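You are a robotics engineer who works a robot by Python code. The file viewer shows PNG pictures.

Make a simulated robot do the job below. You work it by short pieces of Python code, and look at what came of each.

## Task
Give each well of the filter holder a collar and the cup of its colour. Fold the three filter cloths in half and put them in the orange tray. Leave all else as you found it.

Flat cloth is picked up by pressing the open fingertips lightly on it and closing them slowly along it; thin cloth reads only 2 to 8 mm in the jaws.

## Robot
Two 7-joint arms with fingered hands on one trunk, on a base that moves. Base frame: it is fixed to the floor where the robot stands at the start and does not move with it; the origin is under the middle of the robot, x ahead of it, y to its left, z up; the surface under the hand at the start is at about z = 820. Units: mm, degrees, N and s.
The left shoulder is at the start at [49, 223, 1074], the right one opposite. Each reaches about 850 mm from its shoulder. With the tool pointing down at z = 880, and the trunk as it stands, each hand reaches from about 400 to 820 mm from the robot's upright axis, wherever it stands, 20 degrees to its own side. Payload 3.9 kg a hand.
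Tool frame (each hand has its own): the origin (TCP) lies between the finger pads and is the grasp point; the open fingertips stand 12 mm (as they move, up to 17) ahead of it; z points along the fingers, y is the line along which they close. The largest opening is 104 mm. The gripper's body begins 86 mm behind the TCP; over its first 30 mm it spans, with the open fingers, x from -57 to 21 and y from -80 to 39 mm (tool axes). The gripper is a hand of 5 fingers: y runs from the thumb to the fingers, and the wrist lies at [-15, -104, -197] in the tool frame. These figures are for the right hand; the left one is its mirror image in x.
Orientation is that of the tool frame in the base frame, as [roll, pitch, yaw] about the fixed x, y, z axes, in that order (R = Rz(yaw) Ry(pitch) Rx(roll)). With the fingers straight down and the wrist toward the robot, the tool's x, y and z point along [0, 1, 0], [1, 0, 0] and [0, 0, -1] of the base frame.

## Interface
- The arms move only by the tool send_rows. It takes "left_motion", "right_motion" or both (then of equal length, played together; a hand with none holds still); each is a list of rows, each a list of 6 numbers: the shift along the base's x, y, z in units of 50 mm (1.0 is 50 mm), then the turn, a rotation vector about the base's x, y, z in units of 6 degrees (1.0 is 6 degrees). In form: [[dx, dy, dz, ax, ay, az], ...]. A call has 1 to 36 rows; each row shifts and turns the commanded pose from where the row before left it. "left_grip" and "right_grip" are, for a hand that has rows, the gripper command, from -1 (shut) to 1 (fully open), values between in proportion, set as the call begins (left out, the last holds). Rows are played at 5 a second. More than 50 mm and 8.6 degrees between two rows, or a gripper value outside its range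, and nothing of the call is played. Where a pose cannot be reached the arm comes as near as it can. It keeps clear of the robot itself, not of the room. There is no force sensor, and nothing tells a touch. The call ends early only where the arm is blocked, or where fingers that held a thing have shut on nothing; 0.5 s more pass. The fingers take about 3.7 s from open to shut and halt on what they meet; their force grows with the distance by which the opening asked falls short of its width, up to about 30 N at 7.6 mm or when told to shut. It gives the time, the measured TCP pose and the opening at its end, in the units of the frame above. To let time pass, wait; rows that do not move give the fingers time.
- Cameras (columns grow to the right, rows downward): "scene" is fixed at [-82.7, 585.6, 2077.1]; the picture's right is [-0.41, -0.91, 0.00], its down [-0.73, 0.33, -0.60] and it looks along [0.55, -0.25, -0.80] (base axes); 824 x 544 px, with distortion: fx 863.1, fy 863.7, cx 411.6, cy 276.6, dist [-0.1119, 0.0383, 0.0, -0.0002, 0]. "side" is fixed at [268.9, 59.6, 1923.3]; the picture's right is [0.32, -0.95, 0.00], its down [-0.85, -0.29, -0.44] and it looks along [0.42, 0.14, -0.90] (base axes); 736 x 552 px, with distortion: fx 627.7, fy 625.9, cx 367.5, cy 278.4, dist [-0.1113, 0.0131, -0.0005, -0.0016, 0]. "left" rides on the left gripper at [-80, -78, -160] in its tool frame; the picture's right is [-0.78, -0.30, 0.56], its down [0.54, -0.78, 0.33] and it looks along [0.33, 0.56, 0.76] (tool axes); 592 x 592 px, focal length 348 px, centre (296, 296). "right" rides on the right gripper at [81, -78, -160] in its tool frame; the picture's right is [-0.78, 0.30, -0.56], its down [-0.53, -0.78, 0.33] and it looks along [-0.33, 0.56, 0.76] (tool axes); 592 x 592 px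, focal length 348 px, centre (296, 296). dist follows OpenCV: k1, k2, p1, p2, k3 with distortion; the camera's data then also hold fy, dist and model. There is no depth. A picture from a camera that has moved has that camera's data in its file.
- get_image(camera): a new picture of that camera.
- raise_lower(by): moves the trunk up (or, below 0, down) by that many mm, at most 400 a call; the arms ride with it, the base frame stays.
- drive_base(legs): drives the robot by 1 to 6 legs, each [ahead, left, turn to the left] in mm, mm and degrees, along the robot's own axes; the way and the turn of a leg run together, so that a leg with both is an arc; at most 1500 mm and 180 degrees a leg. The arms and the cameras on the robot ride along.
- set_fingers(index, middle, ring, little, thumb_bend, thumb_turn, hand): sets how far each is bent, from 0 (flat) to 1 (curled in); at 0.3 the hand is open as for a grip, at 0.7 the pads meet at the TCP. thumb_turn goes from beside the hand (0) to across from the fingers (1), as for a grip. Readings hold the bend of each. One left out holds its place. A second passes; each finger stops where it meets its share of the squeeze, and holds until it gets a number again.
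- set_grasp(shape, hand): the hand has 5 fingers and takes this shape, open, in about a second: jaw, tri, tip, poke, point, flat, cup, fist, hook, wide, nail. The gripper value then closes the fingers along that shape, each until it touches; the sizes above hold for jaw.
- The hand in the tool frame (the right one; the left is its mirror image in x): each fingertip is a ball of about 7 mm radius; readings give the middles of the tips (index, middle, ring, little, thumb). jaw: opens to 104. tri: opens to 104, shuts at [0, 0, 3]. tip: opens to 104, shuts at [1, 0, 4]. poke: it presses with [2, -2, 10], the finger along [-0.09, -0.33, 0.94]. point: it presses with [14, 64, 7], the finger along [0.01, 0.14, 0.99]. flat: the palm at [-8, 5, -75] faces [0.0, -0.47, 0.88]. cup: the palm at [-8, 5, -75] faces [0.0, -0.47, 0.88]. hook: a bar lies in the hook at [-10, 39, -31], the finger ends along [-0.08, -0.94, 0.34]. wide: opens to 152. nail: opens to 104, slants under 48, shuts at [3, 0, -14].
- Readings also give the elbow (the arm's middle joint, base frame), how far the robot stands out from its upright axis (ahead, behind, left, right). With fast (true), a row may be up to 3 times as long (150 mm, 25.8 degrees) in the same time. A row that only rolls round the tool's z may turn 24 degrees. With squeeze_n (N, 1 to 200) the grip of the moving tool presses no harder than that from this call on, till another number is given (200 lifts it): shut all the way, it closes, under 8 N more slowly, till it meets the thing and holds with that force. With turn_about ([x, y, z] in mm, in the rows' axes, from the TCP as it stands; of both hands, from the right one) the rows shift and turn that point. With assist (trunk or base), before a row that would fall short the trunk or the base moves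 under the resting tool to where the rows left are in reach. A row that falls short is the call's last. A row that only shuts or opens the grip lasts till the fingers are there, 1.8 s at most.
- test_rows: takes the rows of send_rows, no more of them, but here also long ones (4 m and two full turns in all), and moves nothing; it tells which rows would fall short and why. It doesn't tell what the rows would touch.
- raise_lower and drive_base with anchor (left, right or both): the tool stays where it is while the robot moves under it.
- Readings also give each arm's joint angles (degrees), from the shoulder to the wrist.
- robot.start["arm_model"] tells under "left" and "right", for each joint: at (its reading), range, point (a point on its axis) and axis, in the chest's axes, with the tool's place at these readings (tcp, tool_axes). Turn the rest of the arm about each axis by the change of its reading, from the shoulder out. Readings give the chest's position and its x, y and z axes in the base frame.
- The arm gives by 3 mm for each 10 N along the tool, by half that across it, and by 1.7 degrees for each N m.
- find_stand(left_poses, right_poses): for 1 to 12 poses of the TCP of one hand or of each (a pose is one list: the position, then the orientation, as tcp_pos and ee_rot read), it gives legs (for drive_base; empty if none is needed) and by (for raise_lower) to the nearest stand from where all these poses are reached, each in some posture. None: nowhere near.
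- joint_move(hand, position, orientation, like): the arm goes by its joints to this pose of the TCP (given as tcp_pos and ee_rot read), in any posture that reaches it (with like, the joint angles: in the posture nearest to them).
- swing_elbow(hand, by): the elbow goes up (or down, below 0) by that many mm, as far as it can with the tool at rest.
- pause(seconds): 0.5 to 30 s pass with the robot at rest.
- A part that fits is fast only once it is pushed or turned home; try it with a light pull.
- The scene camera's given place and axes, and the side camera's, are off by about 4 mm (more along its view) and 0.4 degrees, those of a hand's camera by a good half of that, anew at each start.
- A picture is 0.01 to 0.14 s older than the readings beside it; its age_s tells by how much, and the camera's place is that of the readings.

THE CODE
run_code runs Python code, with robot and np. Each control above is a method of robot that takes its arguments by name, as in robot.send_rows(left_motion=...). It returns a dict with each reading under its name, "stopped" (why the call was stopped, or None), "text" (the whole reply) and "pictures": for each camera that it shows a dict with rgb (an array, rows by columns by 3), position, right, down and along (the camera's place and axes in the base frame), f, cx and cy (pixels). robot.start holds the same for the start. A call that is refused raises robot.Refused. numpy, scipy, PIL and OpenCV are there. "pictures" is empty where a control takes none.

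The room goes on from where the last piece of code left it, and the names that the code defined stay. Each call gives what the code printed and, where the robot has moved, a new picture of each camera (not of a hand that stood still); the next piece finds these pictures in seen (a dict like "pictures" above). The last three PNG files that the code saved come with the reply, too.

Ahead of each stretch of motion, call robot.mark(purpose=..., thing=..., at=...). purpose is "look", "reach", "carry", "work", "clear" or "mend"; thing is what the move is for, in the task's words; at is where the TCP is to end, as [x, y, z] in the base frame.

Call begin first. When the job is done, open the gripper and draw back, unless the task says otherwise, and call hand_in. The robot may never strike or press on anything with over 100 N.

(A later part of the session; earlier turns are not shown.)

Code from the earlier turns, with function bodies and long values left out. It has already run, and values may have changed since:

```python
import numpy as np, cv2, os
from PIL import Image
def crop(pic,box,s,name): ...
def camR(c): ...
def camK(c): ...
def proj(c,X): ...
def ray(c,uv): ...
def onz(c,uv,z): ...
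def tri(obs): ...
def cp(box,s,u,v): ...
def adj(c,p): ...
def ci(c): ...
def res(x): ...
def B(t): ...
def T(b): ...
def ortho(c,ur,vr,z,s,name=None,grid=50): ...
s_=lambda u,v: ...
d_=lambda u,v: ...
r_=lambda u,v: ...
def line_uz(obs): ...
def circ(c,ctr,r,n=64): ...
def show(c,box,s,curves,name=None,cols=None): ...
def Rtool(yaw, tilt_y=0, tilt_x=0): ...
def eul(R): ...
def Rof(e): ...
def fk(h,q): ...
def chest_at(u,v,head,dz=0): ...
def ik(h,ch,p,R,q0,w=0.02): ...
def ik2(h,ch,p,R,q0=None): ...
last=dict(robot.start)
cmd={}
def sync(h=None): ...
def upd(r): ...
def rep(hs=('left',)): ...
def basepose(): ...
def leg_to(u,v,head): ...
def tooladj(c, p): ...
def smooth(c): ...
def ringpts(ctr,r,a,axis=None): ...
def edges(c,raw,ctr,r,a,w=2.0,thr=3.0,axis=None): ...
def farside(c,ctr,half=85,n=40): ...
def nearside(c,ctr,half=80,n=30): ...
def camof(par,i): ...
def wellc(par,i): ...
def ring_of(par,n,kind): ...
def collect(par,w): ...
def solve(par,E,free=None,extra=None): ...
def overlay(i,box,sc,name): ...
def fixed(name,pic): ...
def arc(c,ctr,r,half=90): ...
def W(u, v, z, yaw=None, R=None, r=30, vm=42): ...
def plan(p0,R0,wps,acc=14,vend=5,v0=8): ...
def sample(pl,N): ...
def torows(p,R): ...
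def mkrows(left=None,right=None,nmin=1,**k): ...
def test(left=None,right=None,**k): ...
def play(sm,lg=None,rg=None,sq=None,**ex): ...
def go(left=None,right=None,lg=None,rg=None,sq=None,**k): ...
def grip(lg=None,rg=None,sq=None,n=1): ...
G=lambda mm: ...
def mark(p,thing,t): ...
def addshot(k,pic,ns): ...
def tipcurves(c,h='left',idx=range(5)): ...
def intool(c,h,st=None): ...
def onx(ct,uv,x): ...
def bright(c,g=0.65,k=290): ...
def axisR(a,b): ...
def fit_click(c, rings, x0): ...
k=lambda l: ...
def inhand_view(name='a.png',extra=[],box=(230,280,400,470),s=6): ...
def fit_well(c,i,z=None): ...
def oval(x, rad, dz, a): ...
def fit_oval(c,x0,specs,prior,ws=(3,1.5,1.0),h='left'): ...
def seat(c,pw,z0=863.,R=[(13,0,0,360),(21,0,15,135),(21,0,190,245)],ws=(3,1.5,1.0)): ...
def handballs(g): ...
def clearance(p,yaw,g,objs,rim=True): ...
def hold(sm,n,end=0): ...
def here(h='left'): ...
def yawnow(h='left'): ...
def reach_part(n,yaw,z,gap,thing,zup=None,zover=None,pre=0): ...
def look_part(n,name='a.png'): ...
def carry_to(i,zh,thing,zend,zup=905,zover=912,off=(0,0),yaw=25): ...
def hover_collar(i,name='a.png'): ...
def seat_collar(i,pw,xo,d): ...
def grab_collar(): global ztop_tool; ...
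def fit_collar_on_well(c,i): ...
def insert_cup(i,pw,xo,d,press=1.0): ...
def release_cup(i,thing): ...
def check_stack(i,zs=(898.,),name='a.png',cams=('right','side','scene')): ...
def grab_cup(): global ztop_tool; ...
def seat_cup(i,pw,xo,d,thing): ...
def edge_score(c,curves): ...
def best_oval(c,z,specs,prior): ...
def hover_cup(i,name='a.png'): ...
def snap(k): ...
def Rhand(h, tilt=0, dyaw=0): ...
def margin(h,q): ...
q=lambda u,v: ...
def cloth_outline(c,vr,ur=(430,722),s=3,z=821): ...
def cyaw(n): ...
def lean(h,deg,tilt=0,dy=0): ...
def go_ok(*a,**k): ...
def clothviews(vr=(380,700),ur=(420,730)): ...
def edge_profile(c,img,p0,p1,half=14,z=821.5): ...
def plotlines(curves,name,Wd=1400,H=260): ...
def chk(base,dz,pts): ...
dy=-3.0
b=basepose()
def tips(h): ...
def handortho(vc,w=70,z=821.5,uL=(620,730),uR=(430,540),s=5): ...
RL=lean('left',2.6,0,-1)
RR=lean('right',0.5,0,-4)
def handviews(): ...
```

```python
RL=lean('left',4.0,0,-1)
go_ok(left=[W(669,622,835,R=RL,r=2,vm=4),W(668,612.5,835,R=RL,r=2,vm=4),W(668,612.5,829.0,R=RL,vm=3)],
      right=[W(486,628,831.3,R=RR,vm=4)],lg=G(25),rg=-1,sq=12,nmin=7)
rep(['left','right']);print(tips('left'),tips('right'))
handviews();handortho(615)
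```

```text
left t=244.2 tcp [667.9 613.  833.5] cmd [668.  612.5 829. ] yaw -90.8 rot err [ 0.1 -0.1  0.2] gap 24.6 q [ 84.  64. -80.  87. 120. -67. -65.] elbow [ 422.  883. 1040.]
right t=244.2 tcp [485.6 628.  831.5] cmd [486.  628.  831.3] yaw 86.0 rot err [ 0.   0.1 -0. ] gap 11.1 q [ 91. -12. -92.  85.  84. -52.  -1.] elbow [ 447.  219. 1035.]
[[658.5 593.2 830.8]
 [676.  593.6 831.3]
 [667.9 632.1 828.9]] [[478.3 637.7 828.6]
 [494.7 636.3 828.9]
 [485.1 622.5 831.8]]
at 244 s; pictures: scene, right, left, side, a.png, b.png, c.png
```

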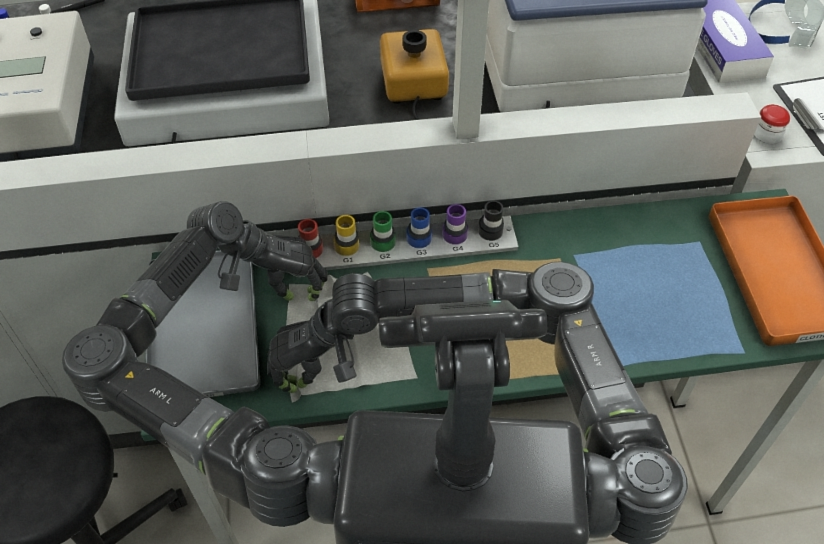

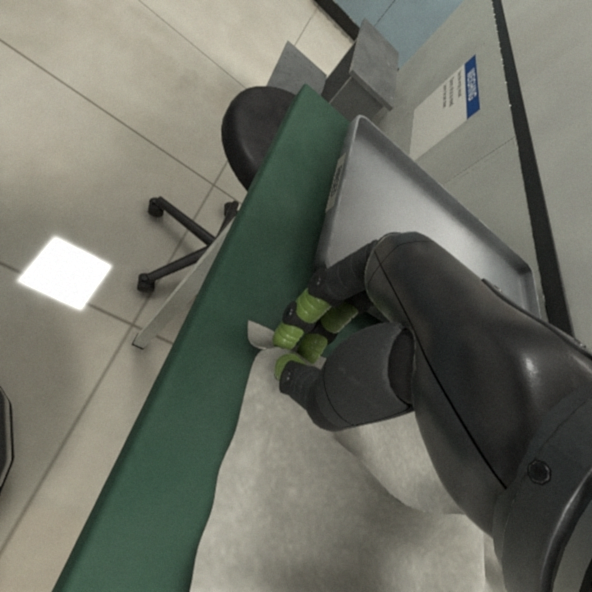

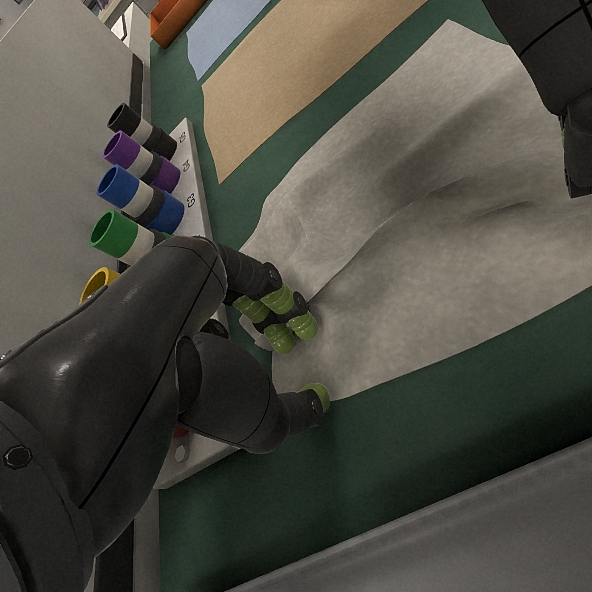

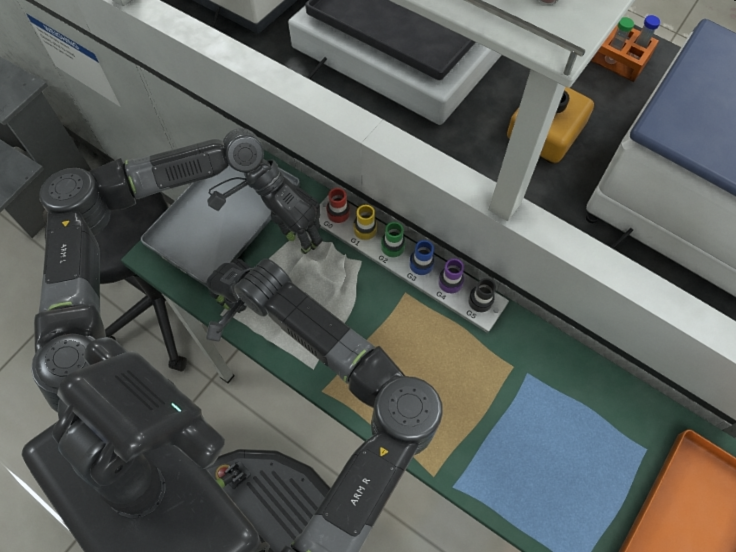

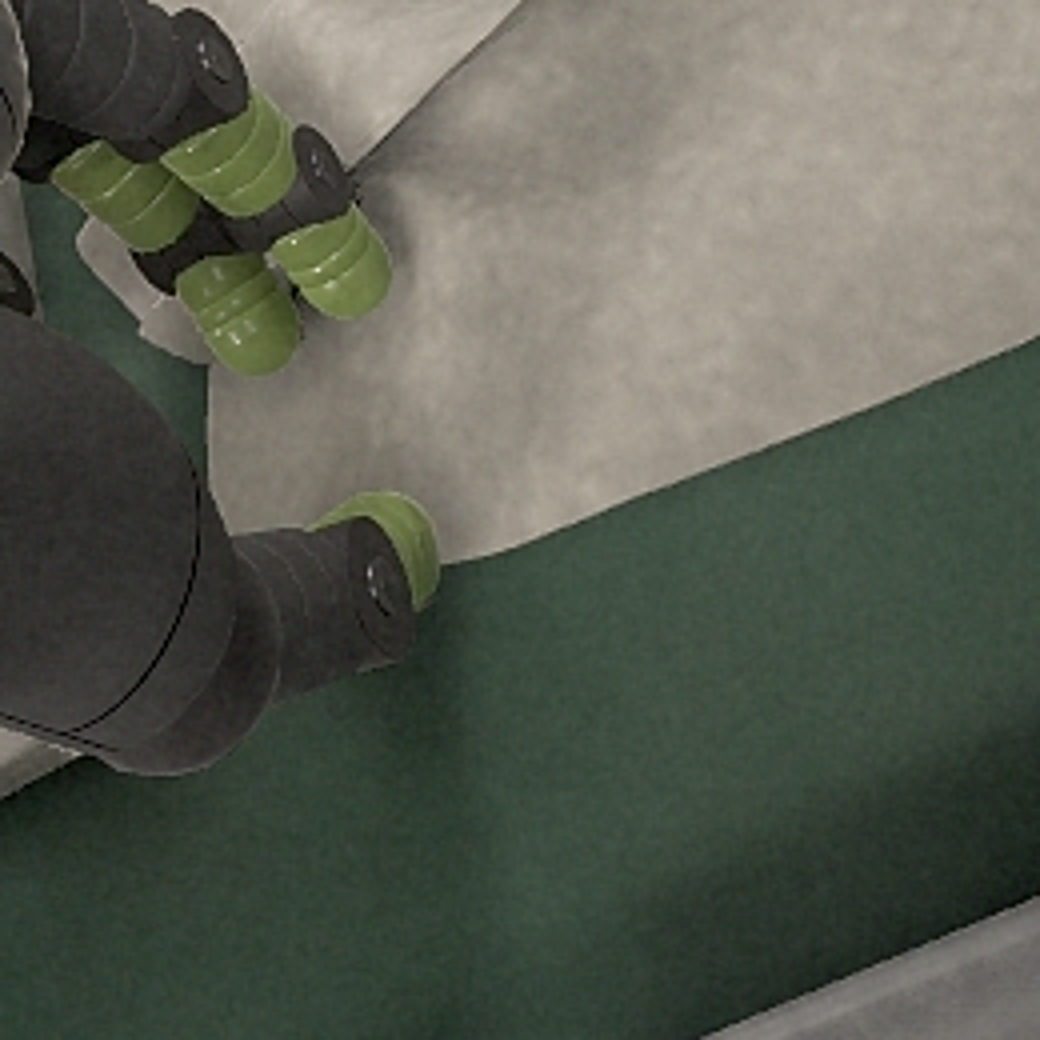

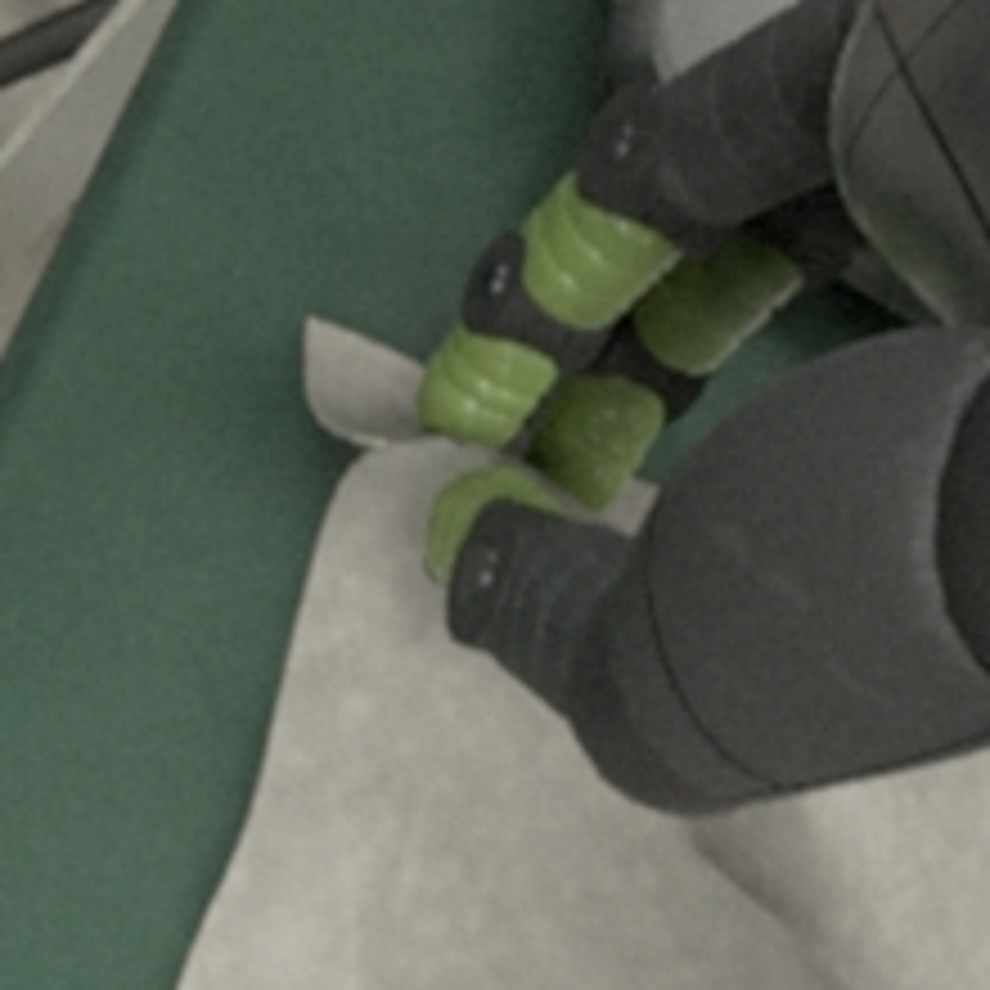

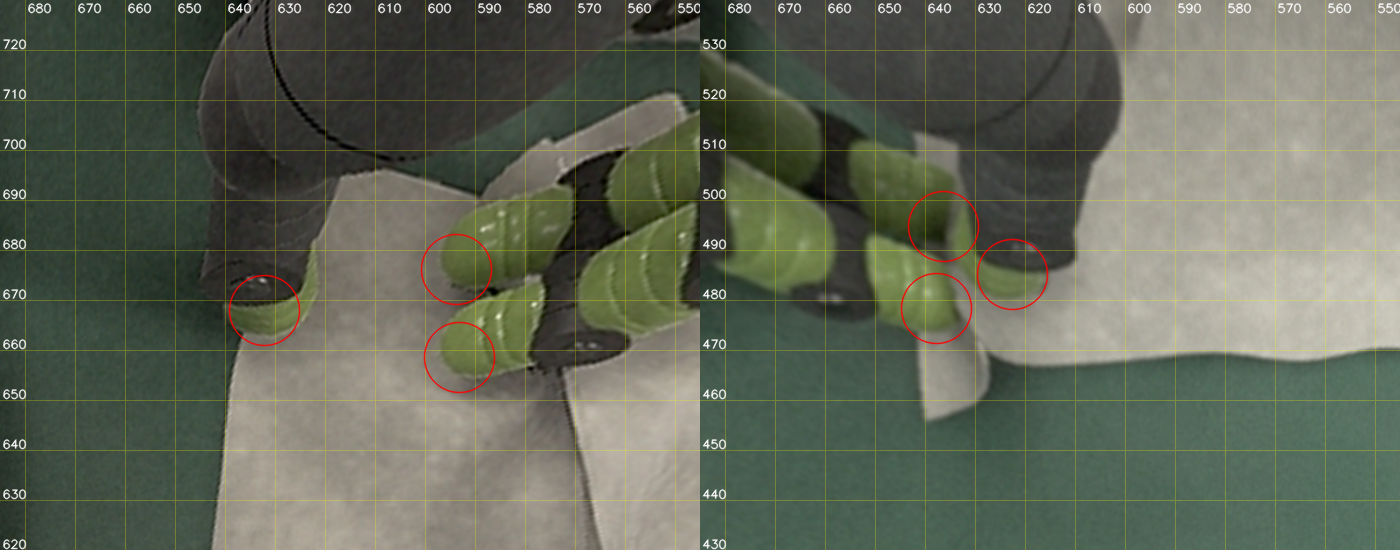

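```python
RL=lean('left',1.6,0,-1)
go_ok(left=[W(668,612,833.2,R=lean('left',2.2,0,-1),r=1,vm=3),W(668,607.5,833.2,R=RL,r=1,vm=2),W(668,607.5,829.8,R=RL,vm=3)],lg=G(37),sq=7,nmin=6)
rep(['left']);print(tips('left'))
c1=snap('left')
go_ok(left=[W(668,607.5,829.3,R=lean('left',2.0,0,-1),vm=3)],lg=G(17),sq=7,nmin=7)
rep(['left','right']);print(tips('left'),tips('right'))
crop(bright(c1,0.8,270),(220,260,480,520),4,'b.png');crop(bright(snap('left'),0.8,270),(220,260,480,520),4,'a.png');handortho(615)
```

```text
left t=246.1 tcp [668.2 608.4 832.7] cmd [668.  607.5 829.8] yaw -91.2 rot err [ 0.  -0.2 -0.2] gap 36.9 q [ 85.  62. -80.  88. 118. -67. -62.] elbow [ 428.  878. 1041.]
[[658.8 582.2 829.4]
 [676.5 583.2 829.9]
 [667.7 636.2 828.9]]
left t=248.9 tcp [668.2 607.3 831.6] cmd [668.  607.5 829.3] yaw -91.2 rot err [-0.1 -0.3 -0.2] gap 12.2 q [ 85.  63. -80.  88. 118. -67. -63.] elbow [ 428.  879. 1040.]
right t=248.9 tcp [485.8 628.  831.4] cmd [486.  628.  831.3] yaw 86.0 rot err [ 0.   0.1 -0. ] gap 11.1 q [ 91. -12. -92.  85.  84. -52.  -1.] elbow [ 447.  219. 1035.]
[[659.1 595.3 828.3]
 [677.3 594.2 829.3]
 [668.5 618.4 829.3]] [[478.5 637.6 828.5]
 [494.9 636.3 828.8]
 [485.3 622.5 831.7]]
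at 249 s; pictures: scene, left, side, b.png, a.png, c.png
```

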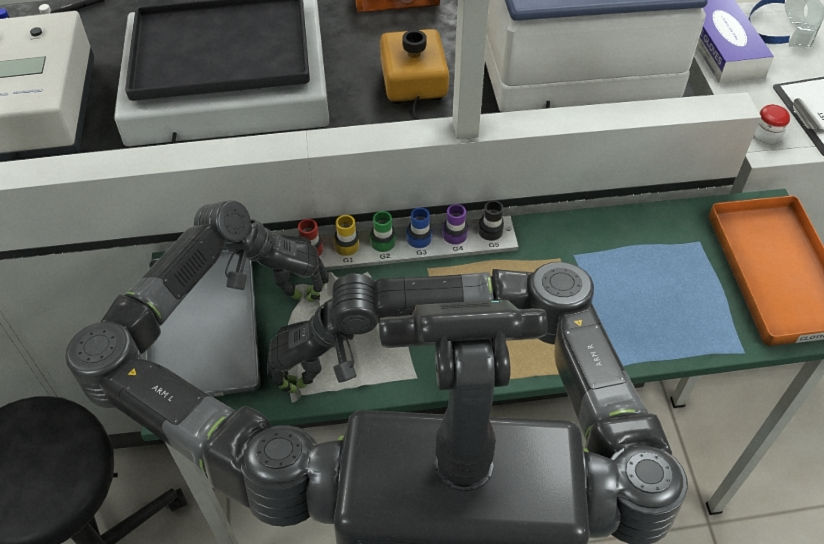

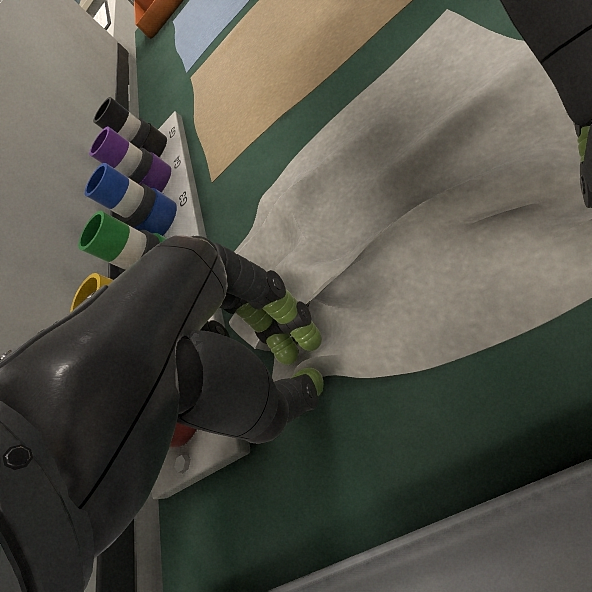

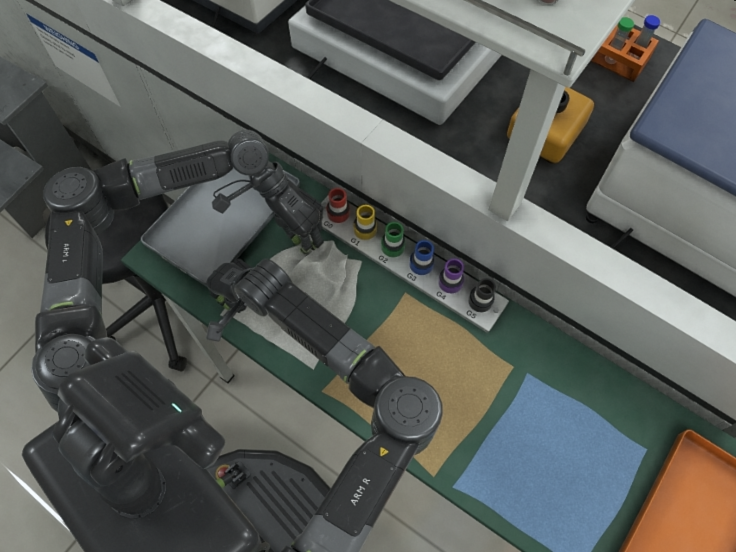

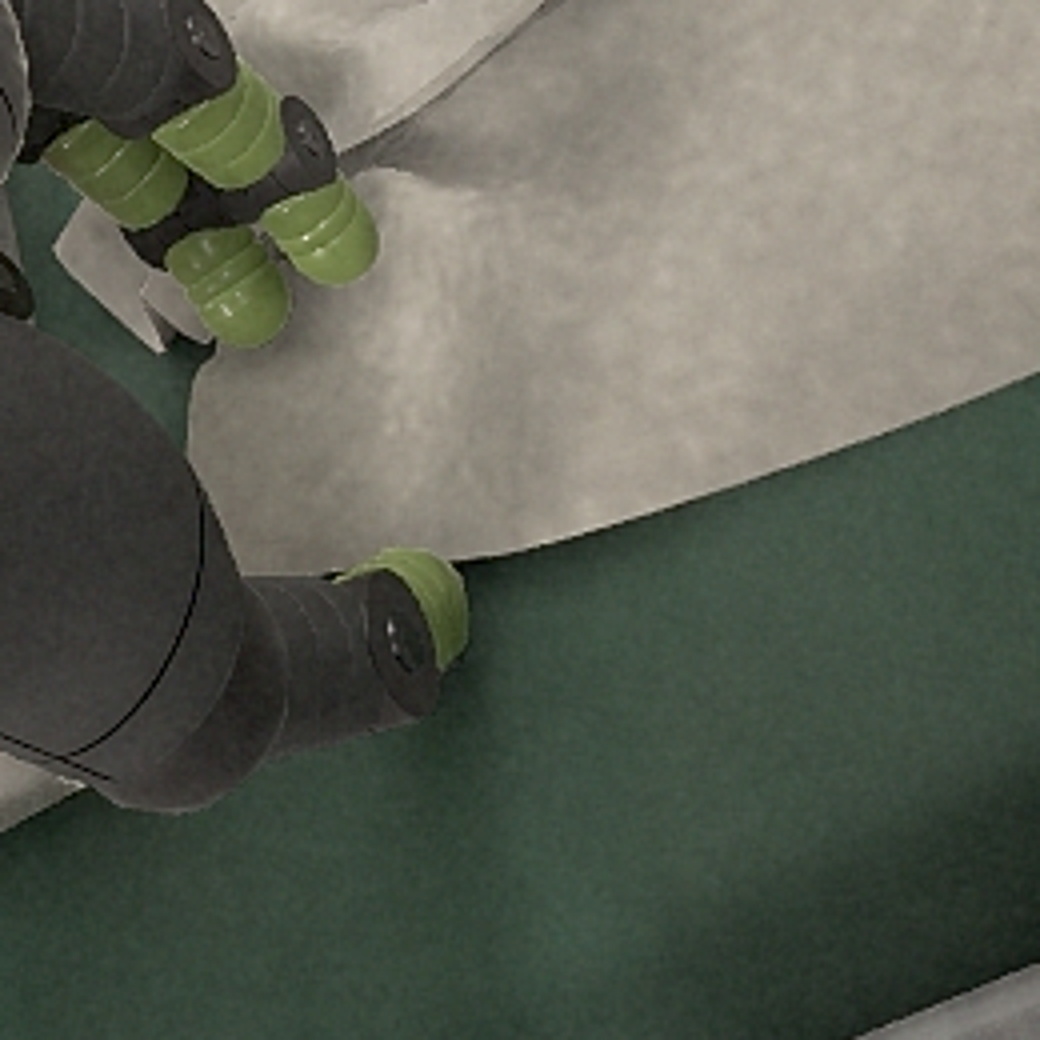

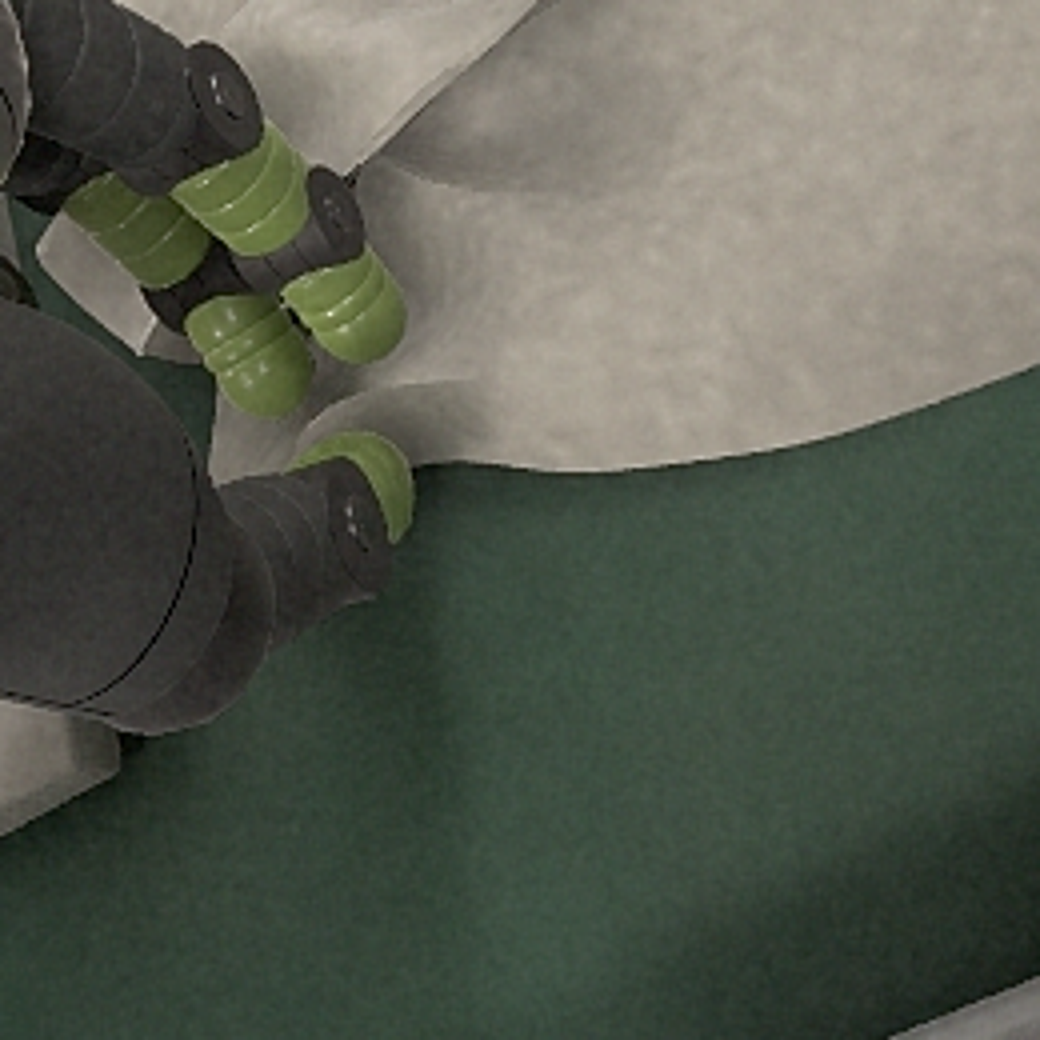

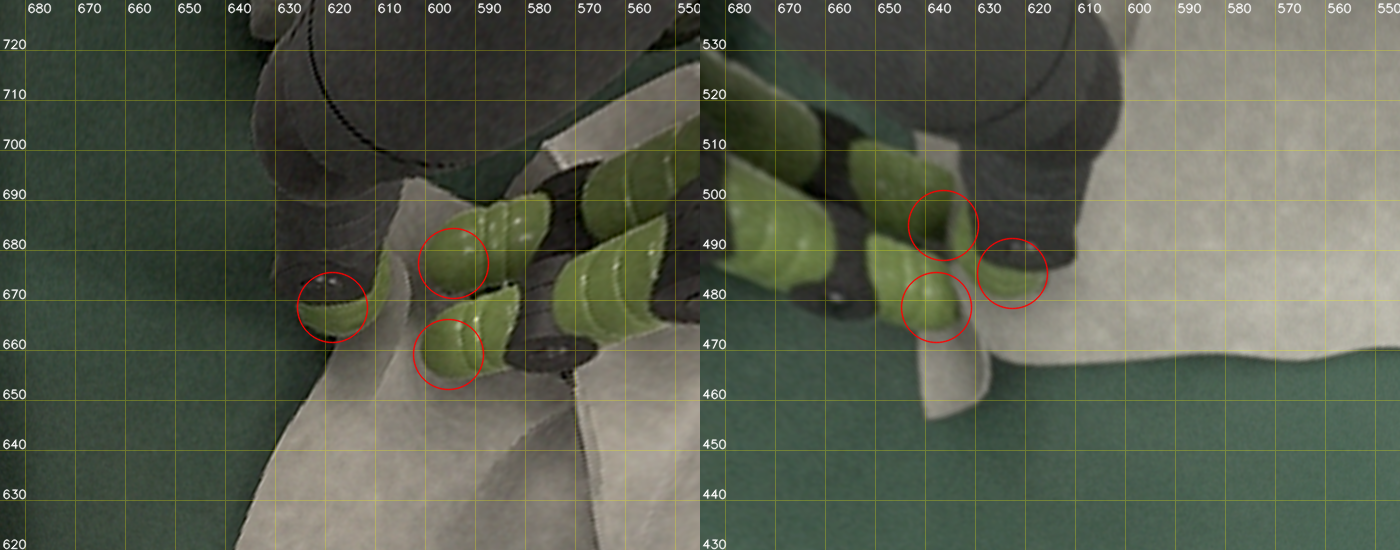

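```python
go_ok(left=[W(668,606,830.2,R=lean('left',2.0,0,-1),vm=3)],lg=-1,sq=12,nmin=6)
rep(['left']);print(tips('left'))
c1=snap('left')
crop(bright(c1,0.8,270),(220,260,480,520),4,'a.png')
```

```text
left t=250.8 tcp [668.3 606.4 831.5] cmd [668.  606.  830.2] yaw -91.2 rot err [ 0.  -0.2 -0.2] gap 2.8 q [ 85.  62. -80.  88. 118. -67. -63.] elbow [ 428.  878. 1040.]
[[660.8 598.8 827.6]
 [677.9 601.2 828.4]
 [667.6 611.1 830.2]]
at 251 s; pictures: scene, left, side, a.png
```

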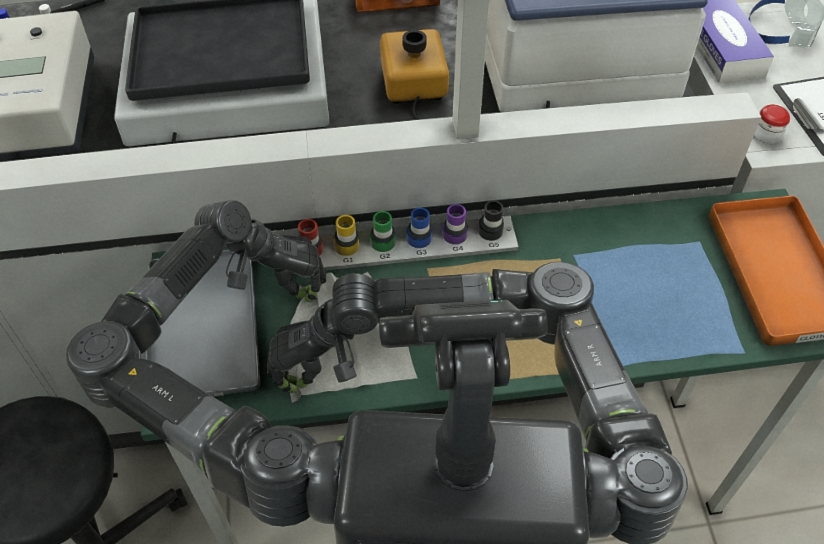

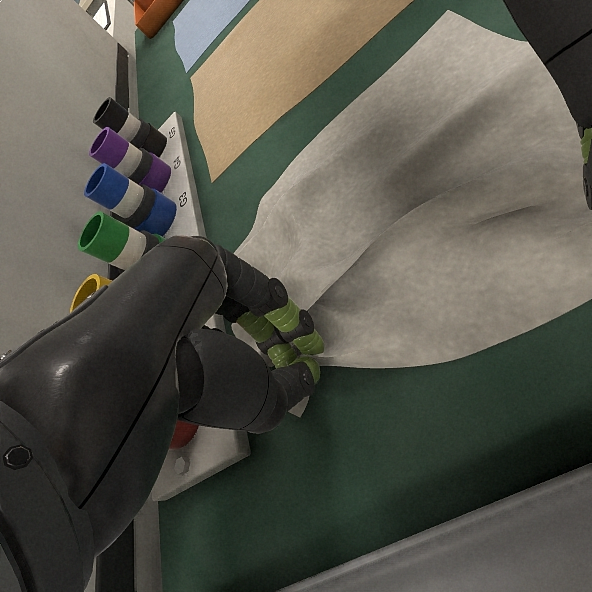

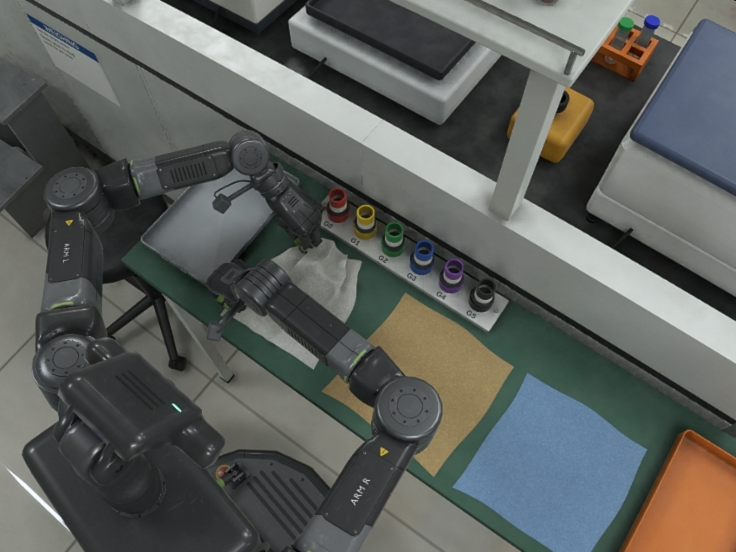

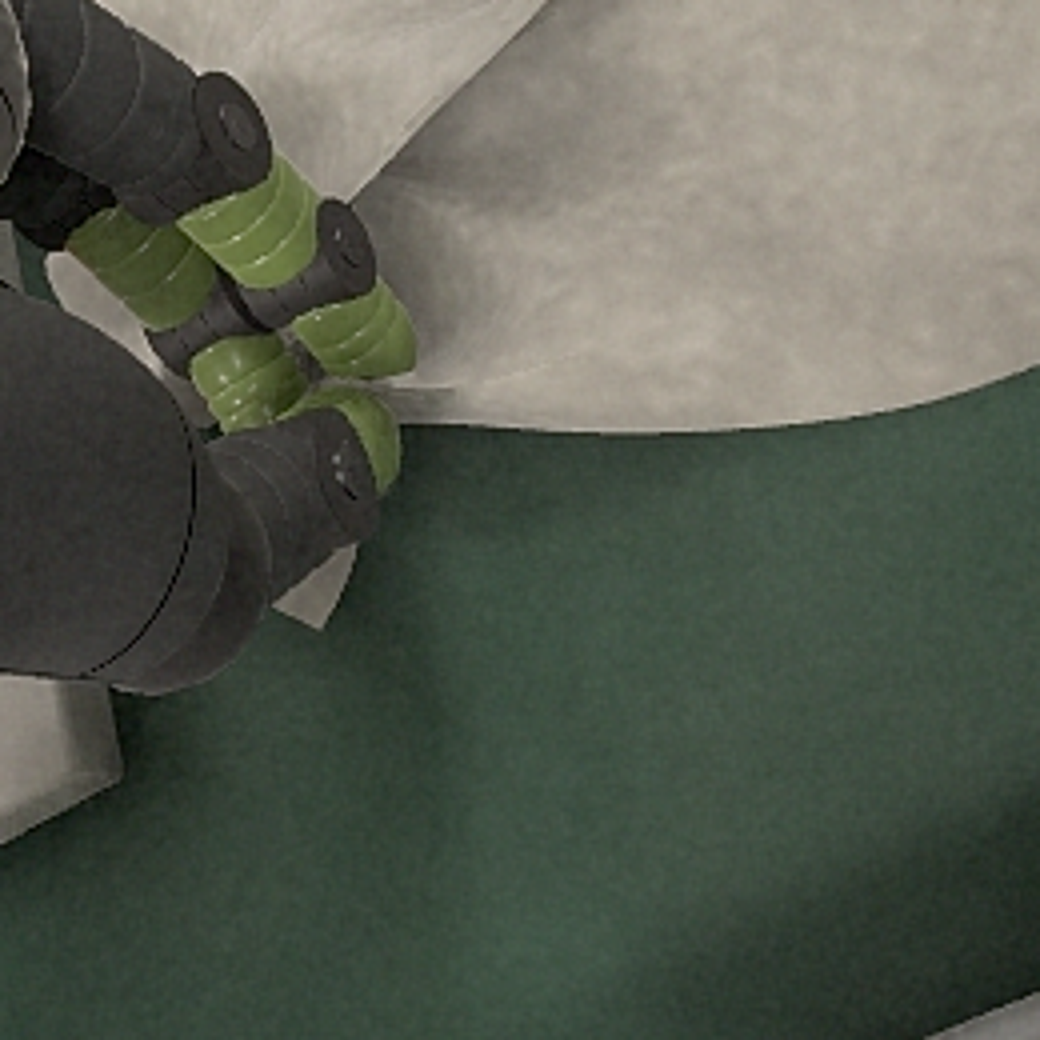

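```python
RL=lean('left',0,0,0); RR=lean('right',0,0,0)
mark('carry','white filter cloth',[670,590,890])
go_ok(left=[W(668,606,845,R=cmd['left'][1],r=8,vm=6),W(669,595,890,R=RL,vm=14)],right=[W(486,627,845,R=cmd['right'][1],r=8,vm=6),W(486,597,890,R=RR,vm=16)],v0=4,sq=16)
rep(['left','right'])
clothviews()
```

```text
left t=252.3 tcp [668.4 595.5 889.8] cmd [669. 595. 890.] yaw -90.3 rot err [-0.1 -0.3 -0.3] gap 1.2 q [ 93.  61. -81.  90. 117. -72. -54.] elbow [ 436.  874. 1064.]
right t=252.3 tcp [486.1 597.1 889.4] cmd [486. 597. 890.] yaw 90.0 rot err [0.  0.1 0. ] gap 4.4 q [ 96.  -7. -86.  89.  92. -58.  -6.] elbow [ 451.  192. 1065.]
at 252 s; pictures: scene, right, left, side, c.png, a.png, b.png
```

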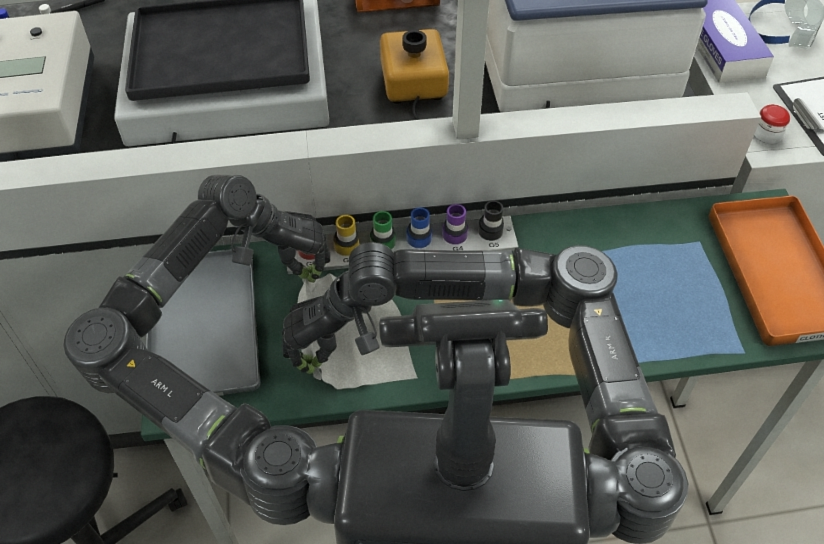

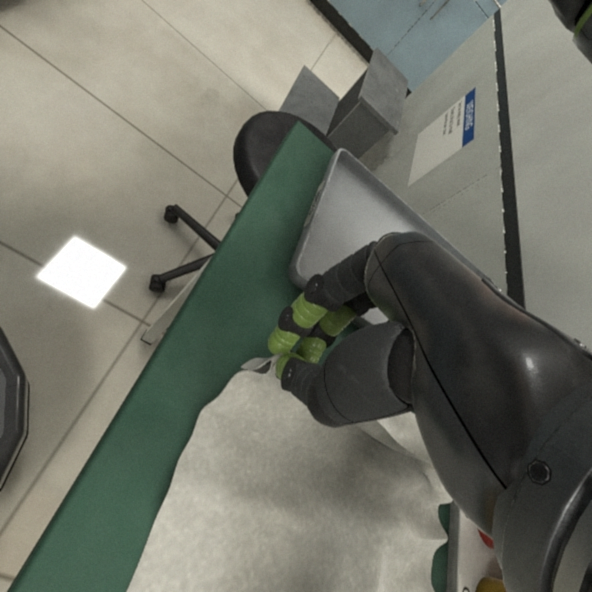

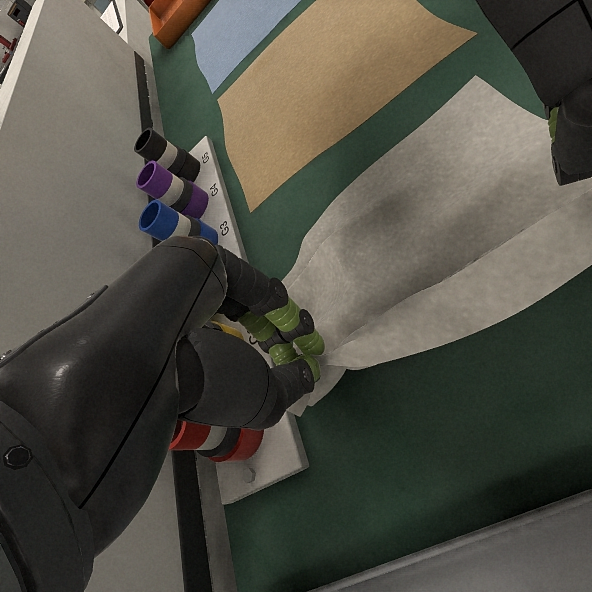

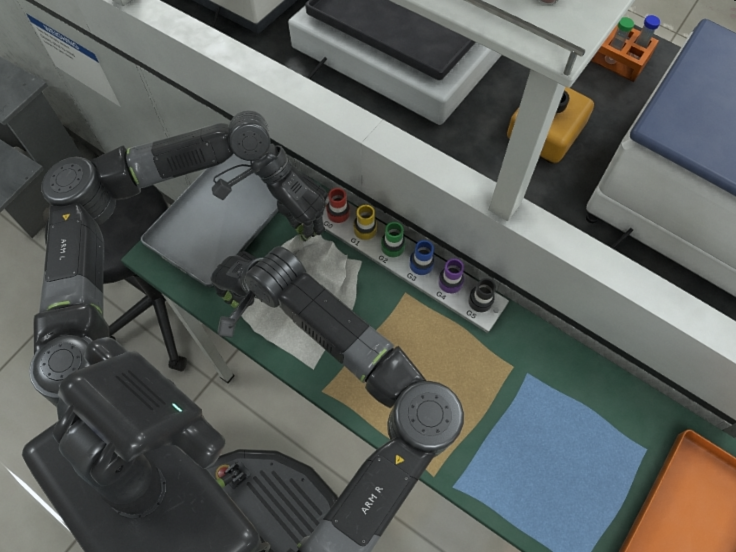

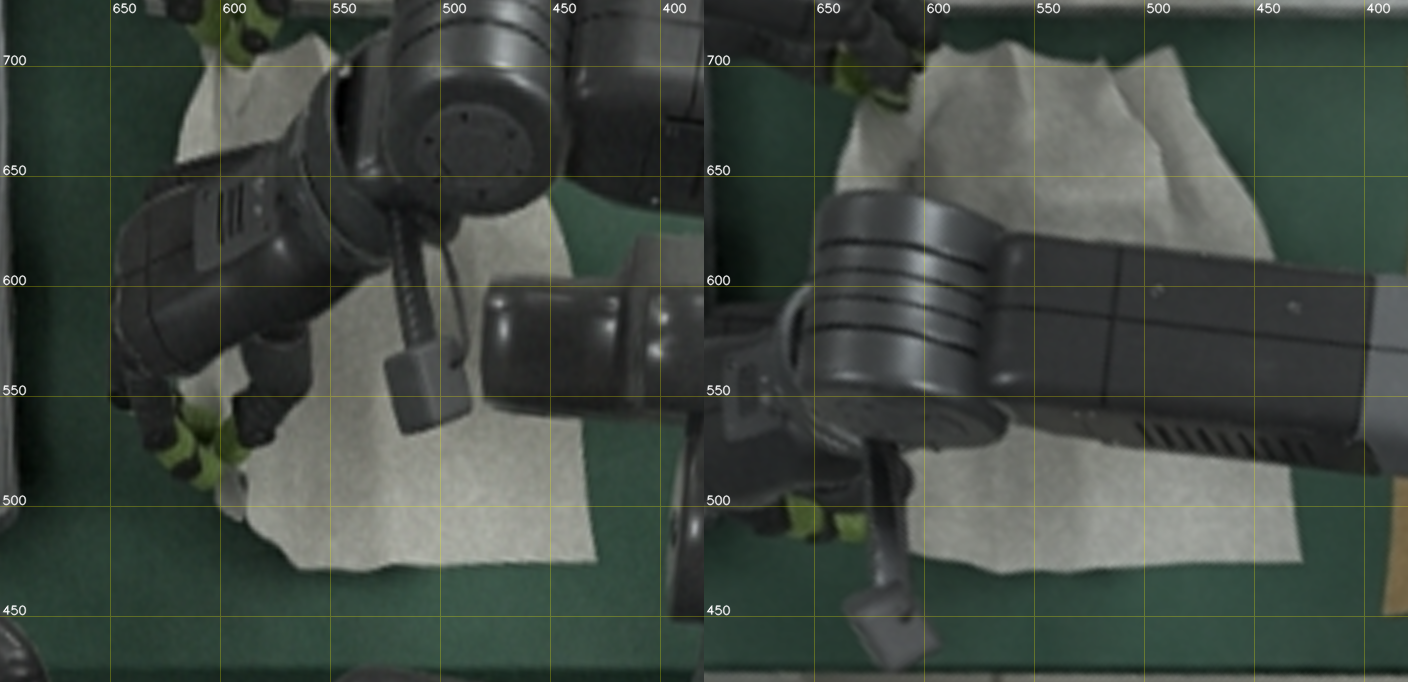

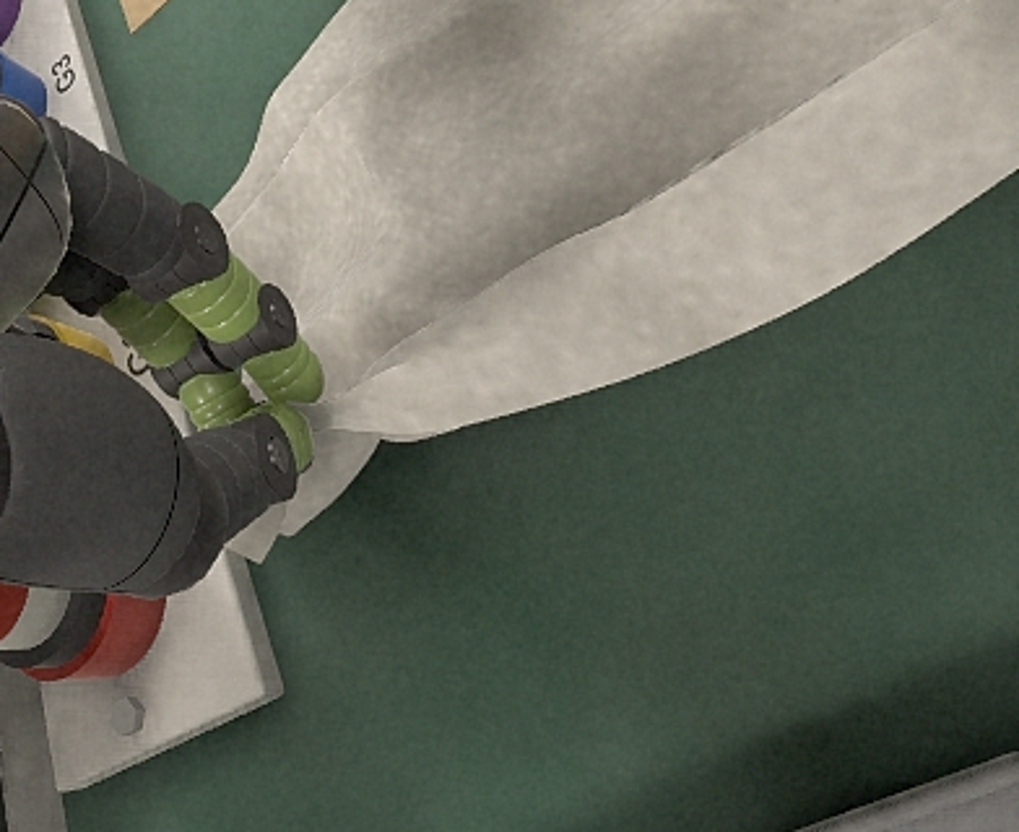

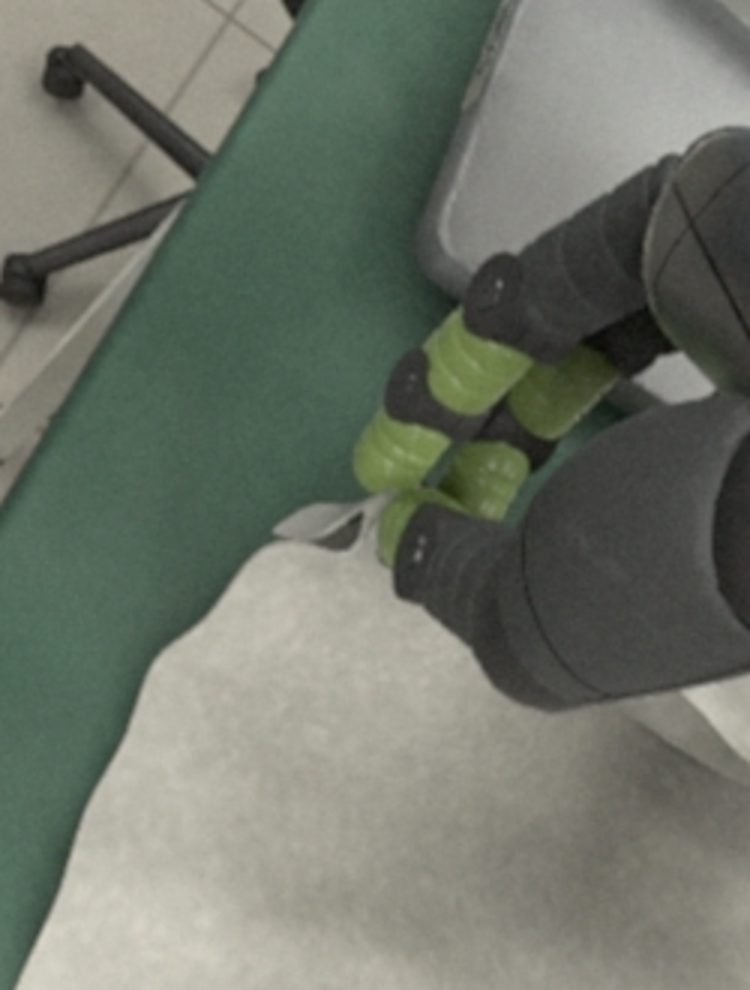

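```python
mark('carry','white filter cloth',[672,490,1097])
go_ok(left=[W(670,540,990,R=RL,r=60,vm=30),W(671,490,1097,R=RL,vm=30)],right=[W(485,540,980,R=RR,r=60,vm=30),W(485,490,1082,R=RR,vm=30)])
rep(['left','right'])
crop(snap('side'),(180,150,480,400),3.5,'a.png');crop(snap('scene'),(230,150,500,420),3.5,'b.png')
```

```text
left t=254.7 tcp [ 671.2  491.2 1096.4] cmd [ 671.  490. 1097.] yaw -90.3 rot err [-0.1 -0.2 -0.3] gap 1.2 q [114.  41. -75.  75. 120. -88. -36.] elbow [ 493.  783. 1154.]
right t=254.7 tcp [ 485.   490.5 1082.8] cmd [ 485.  490. 1082.] yaw 89.9 rot err [ 0.1  0.2 -0.1] gap 4.3 q [115.   8. -72.  92. 116. -72. -12.] elbow [ 421.  110. 1179.]
at 255 s; pictures: scene, right, left, side, a.png, b.png
```

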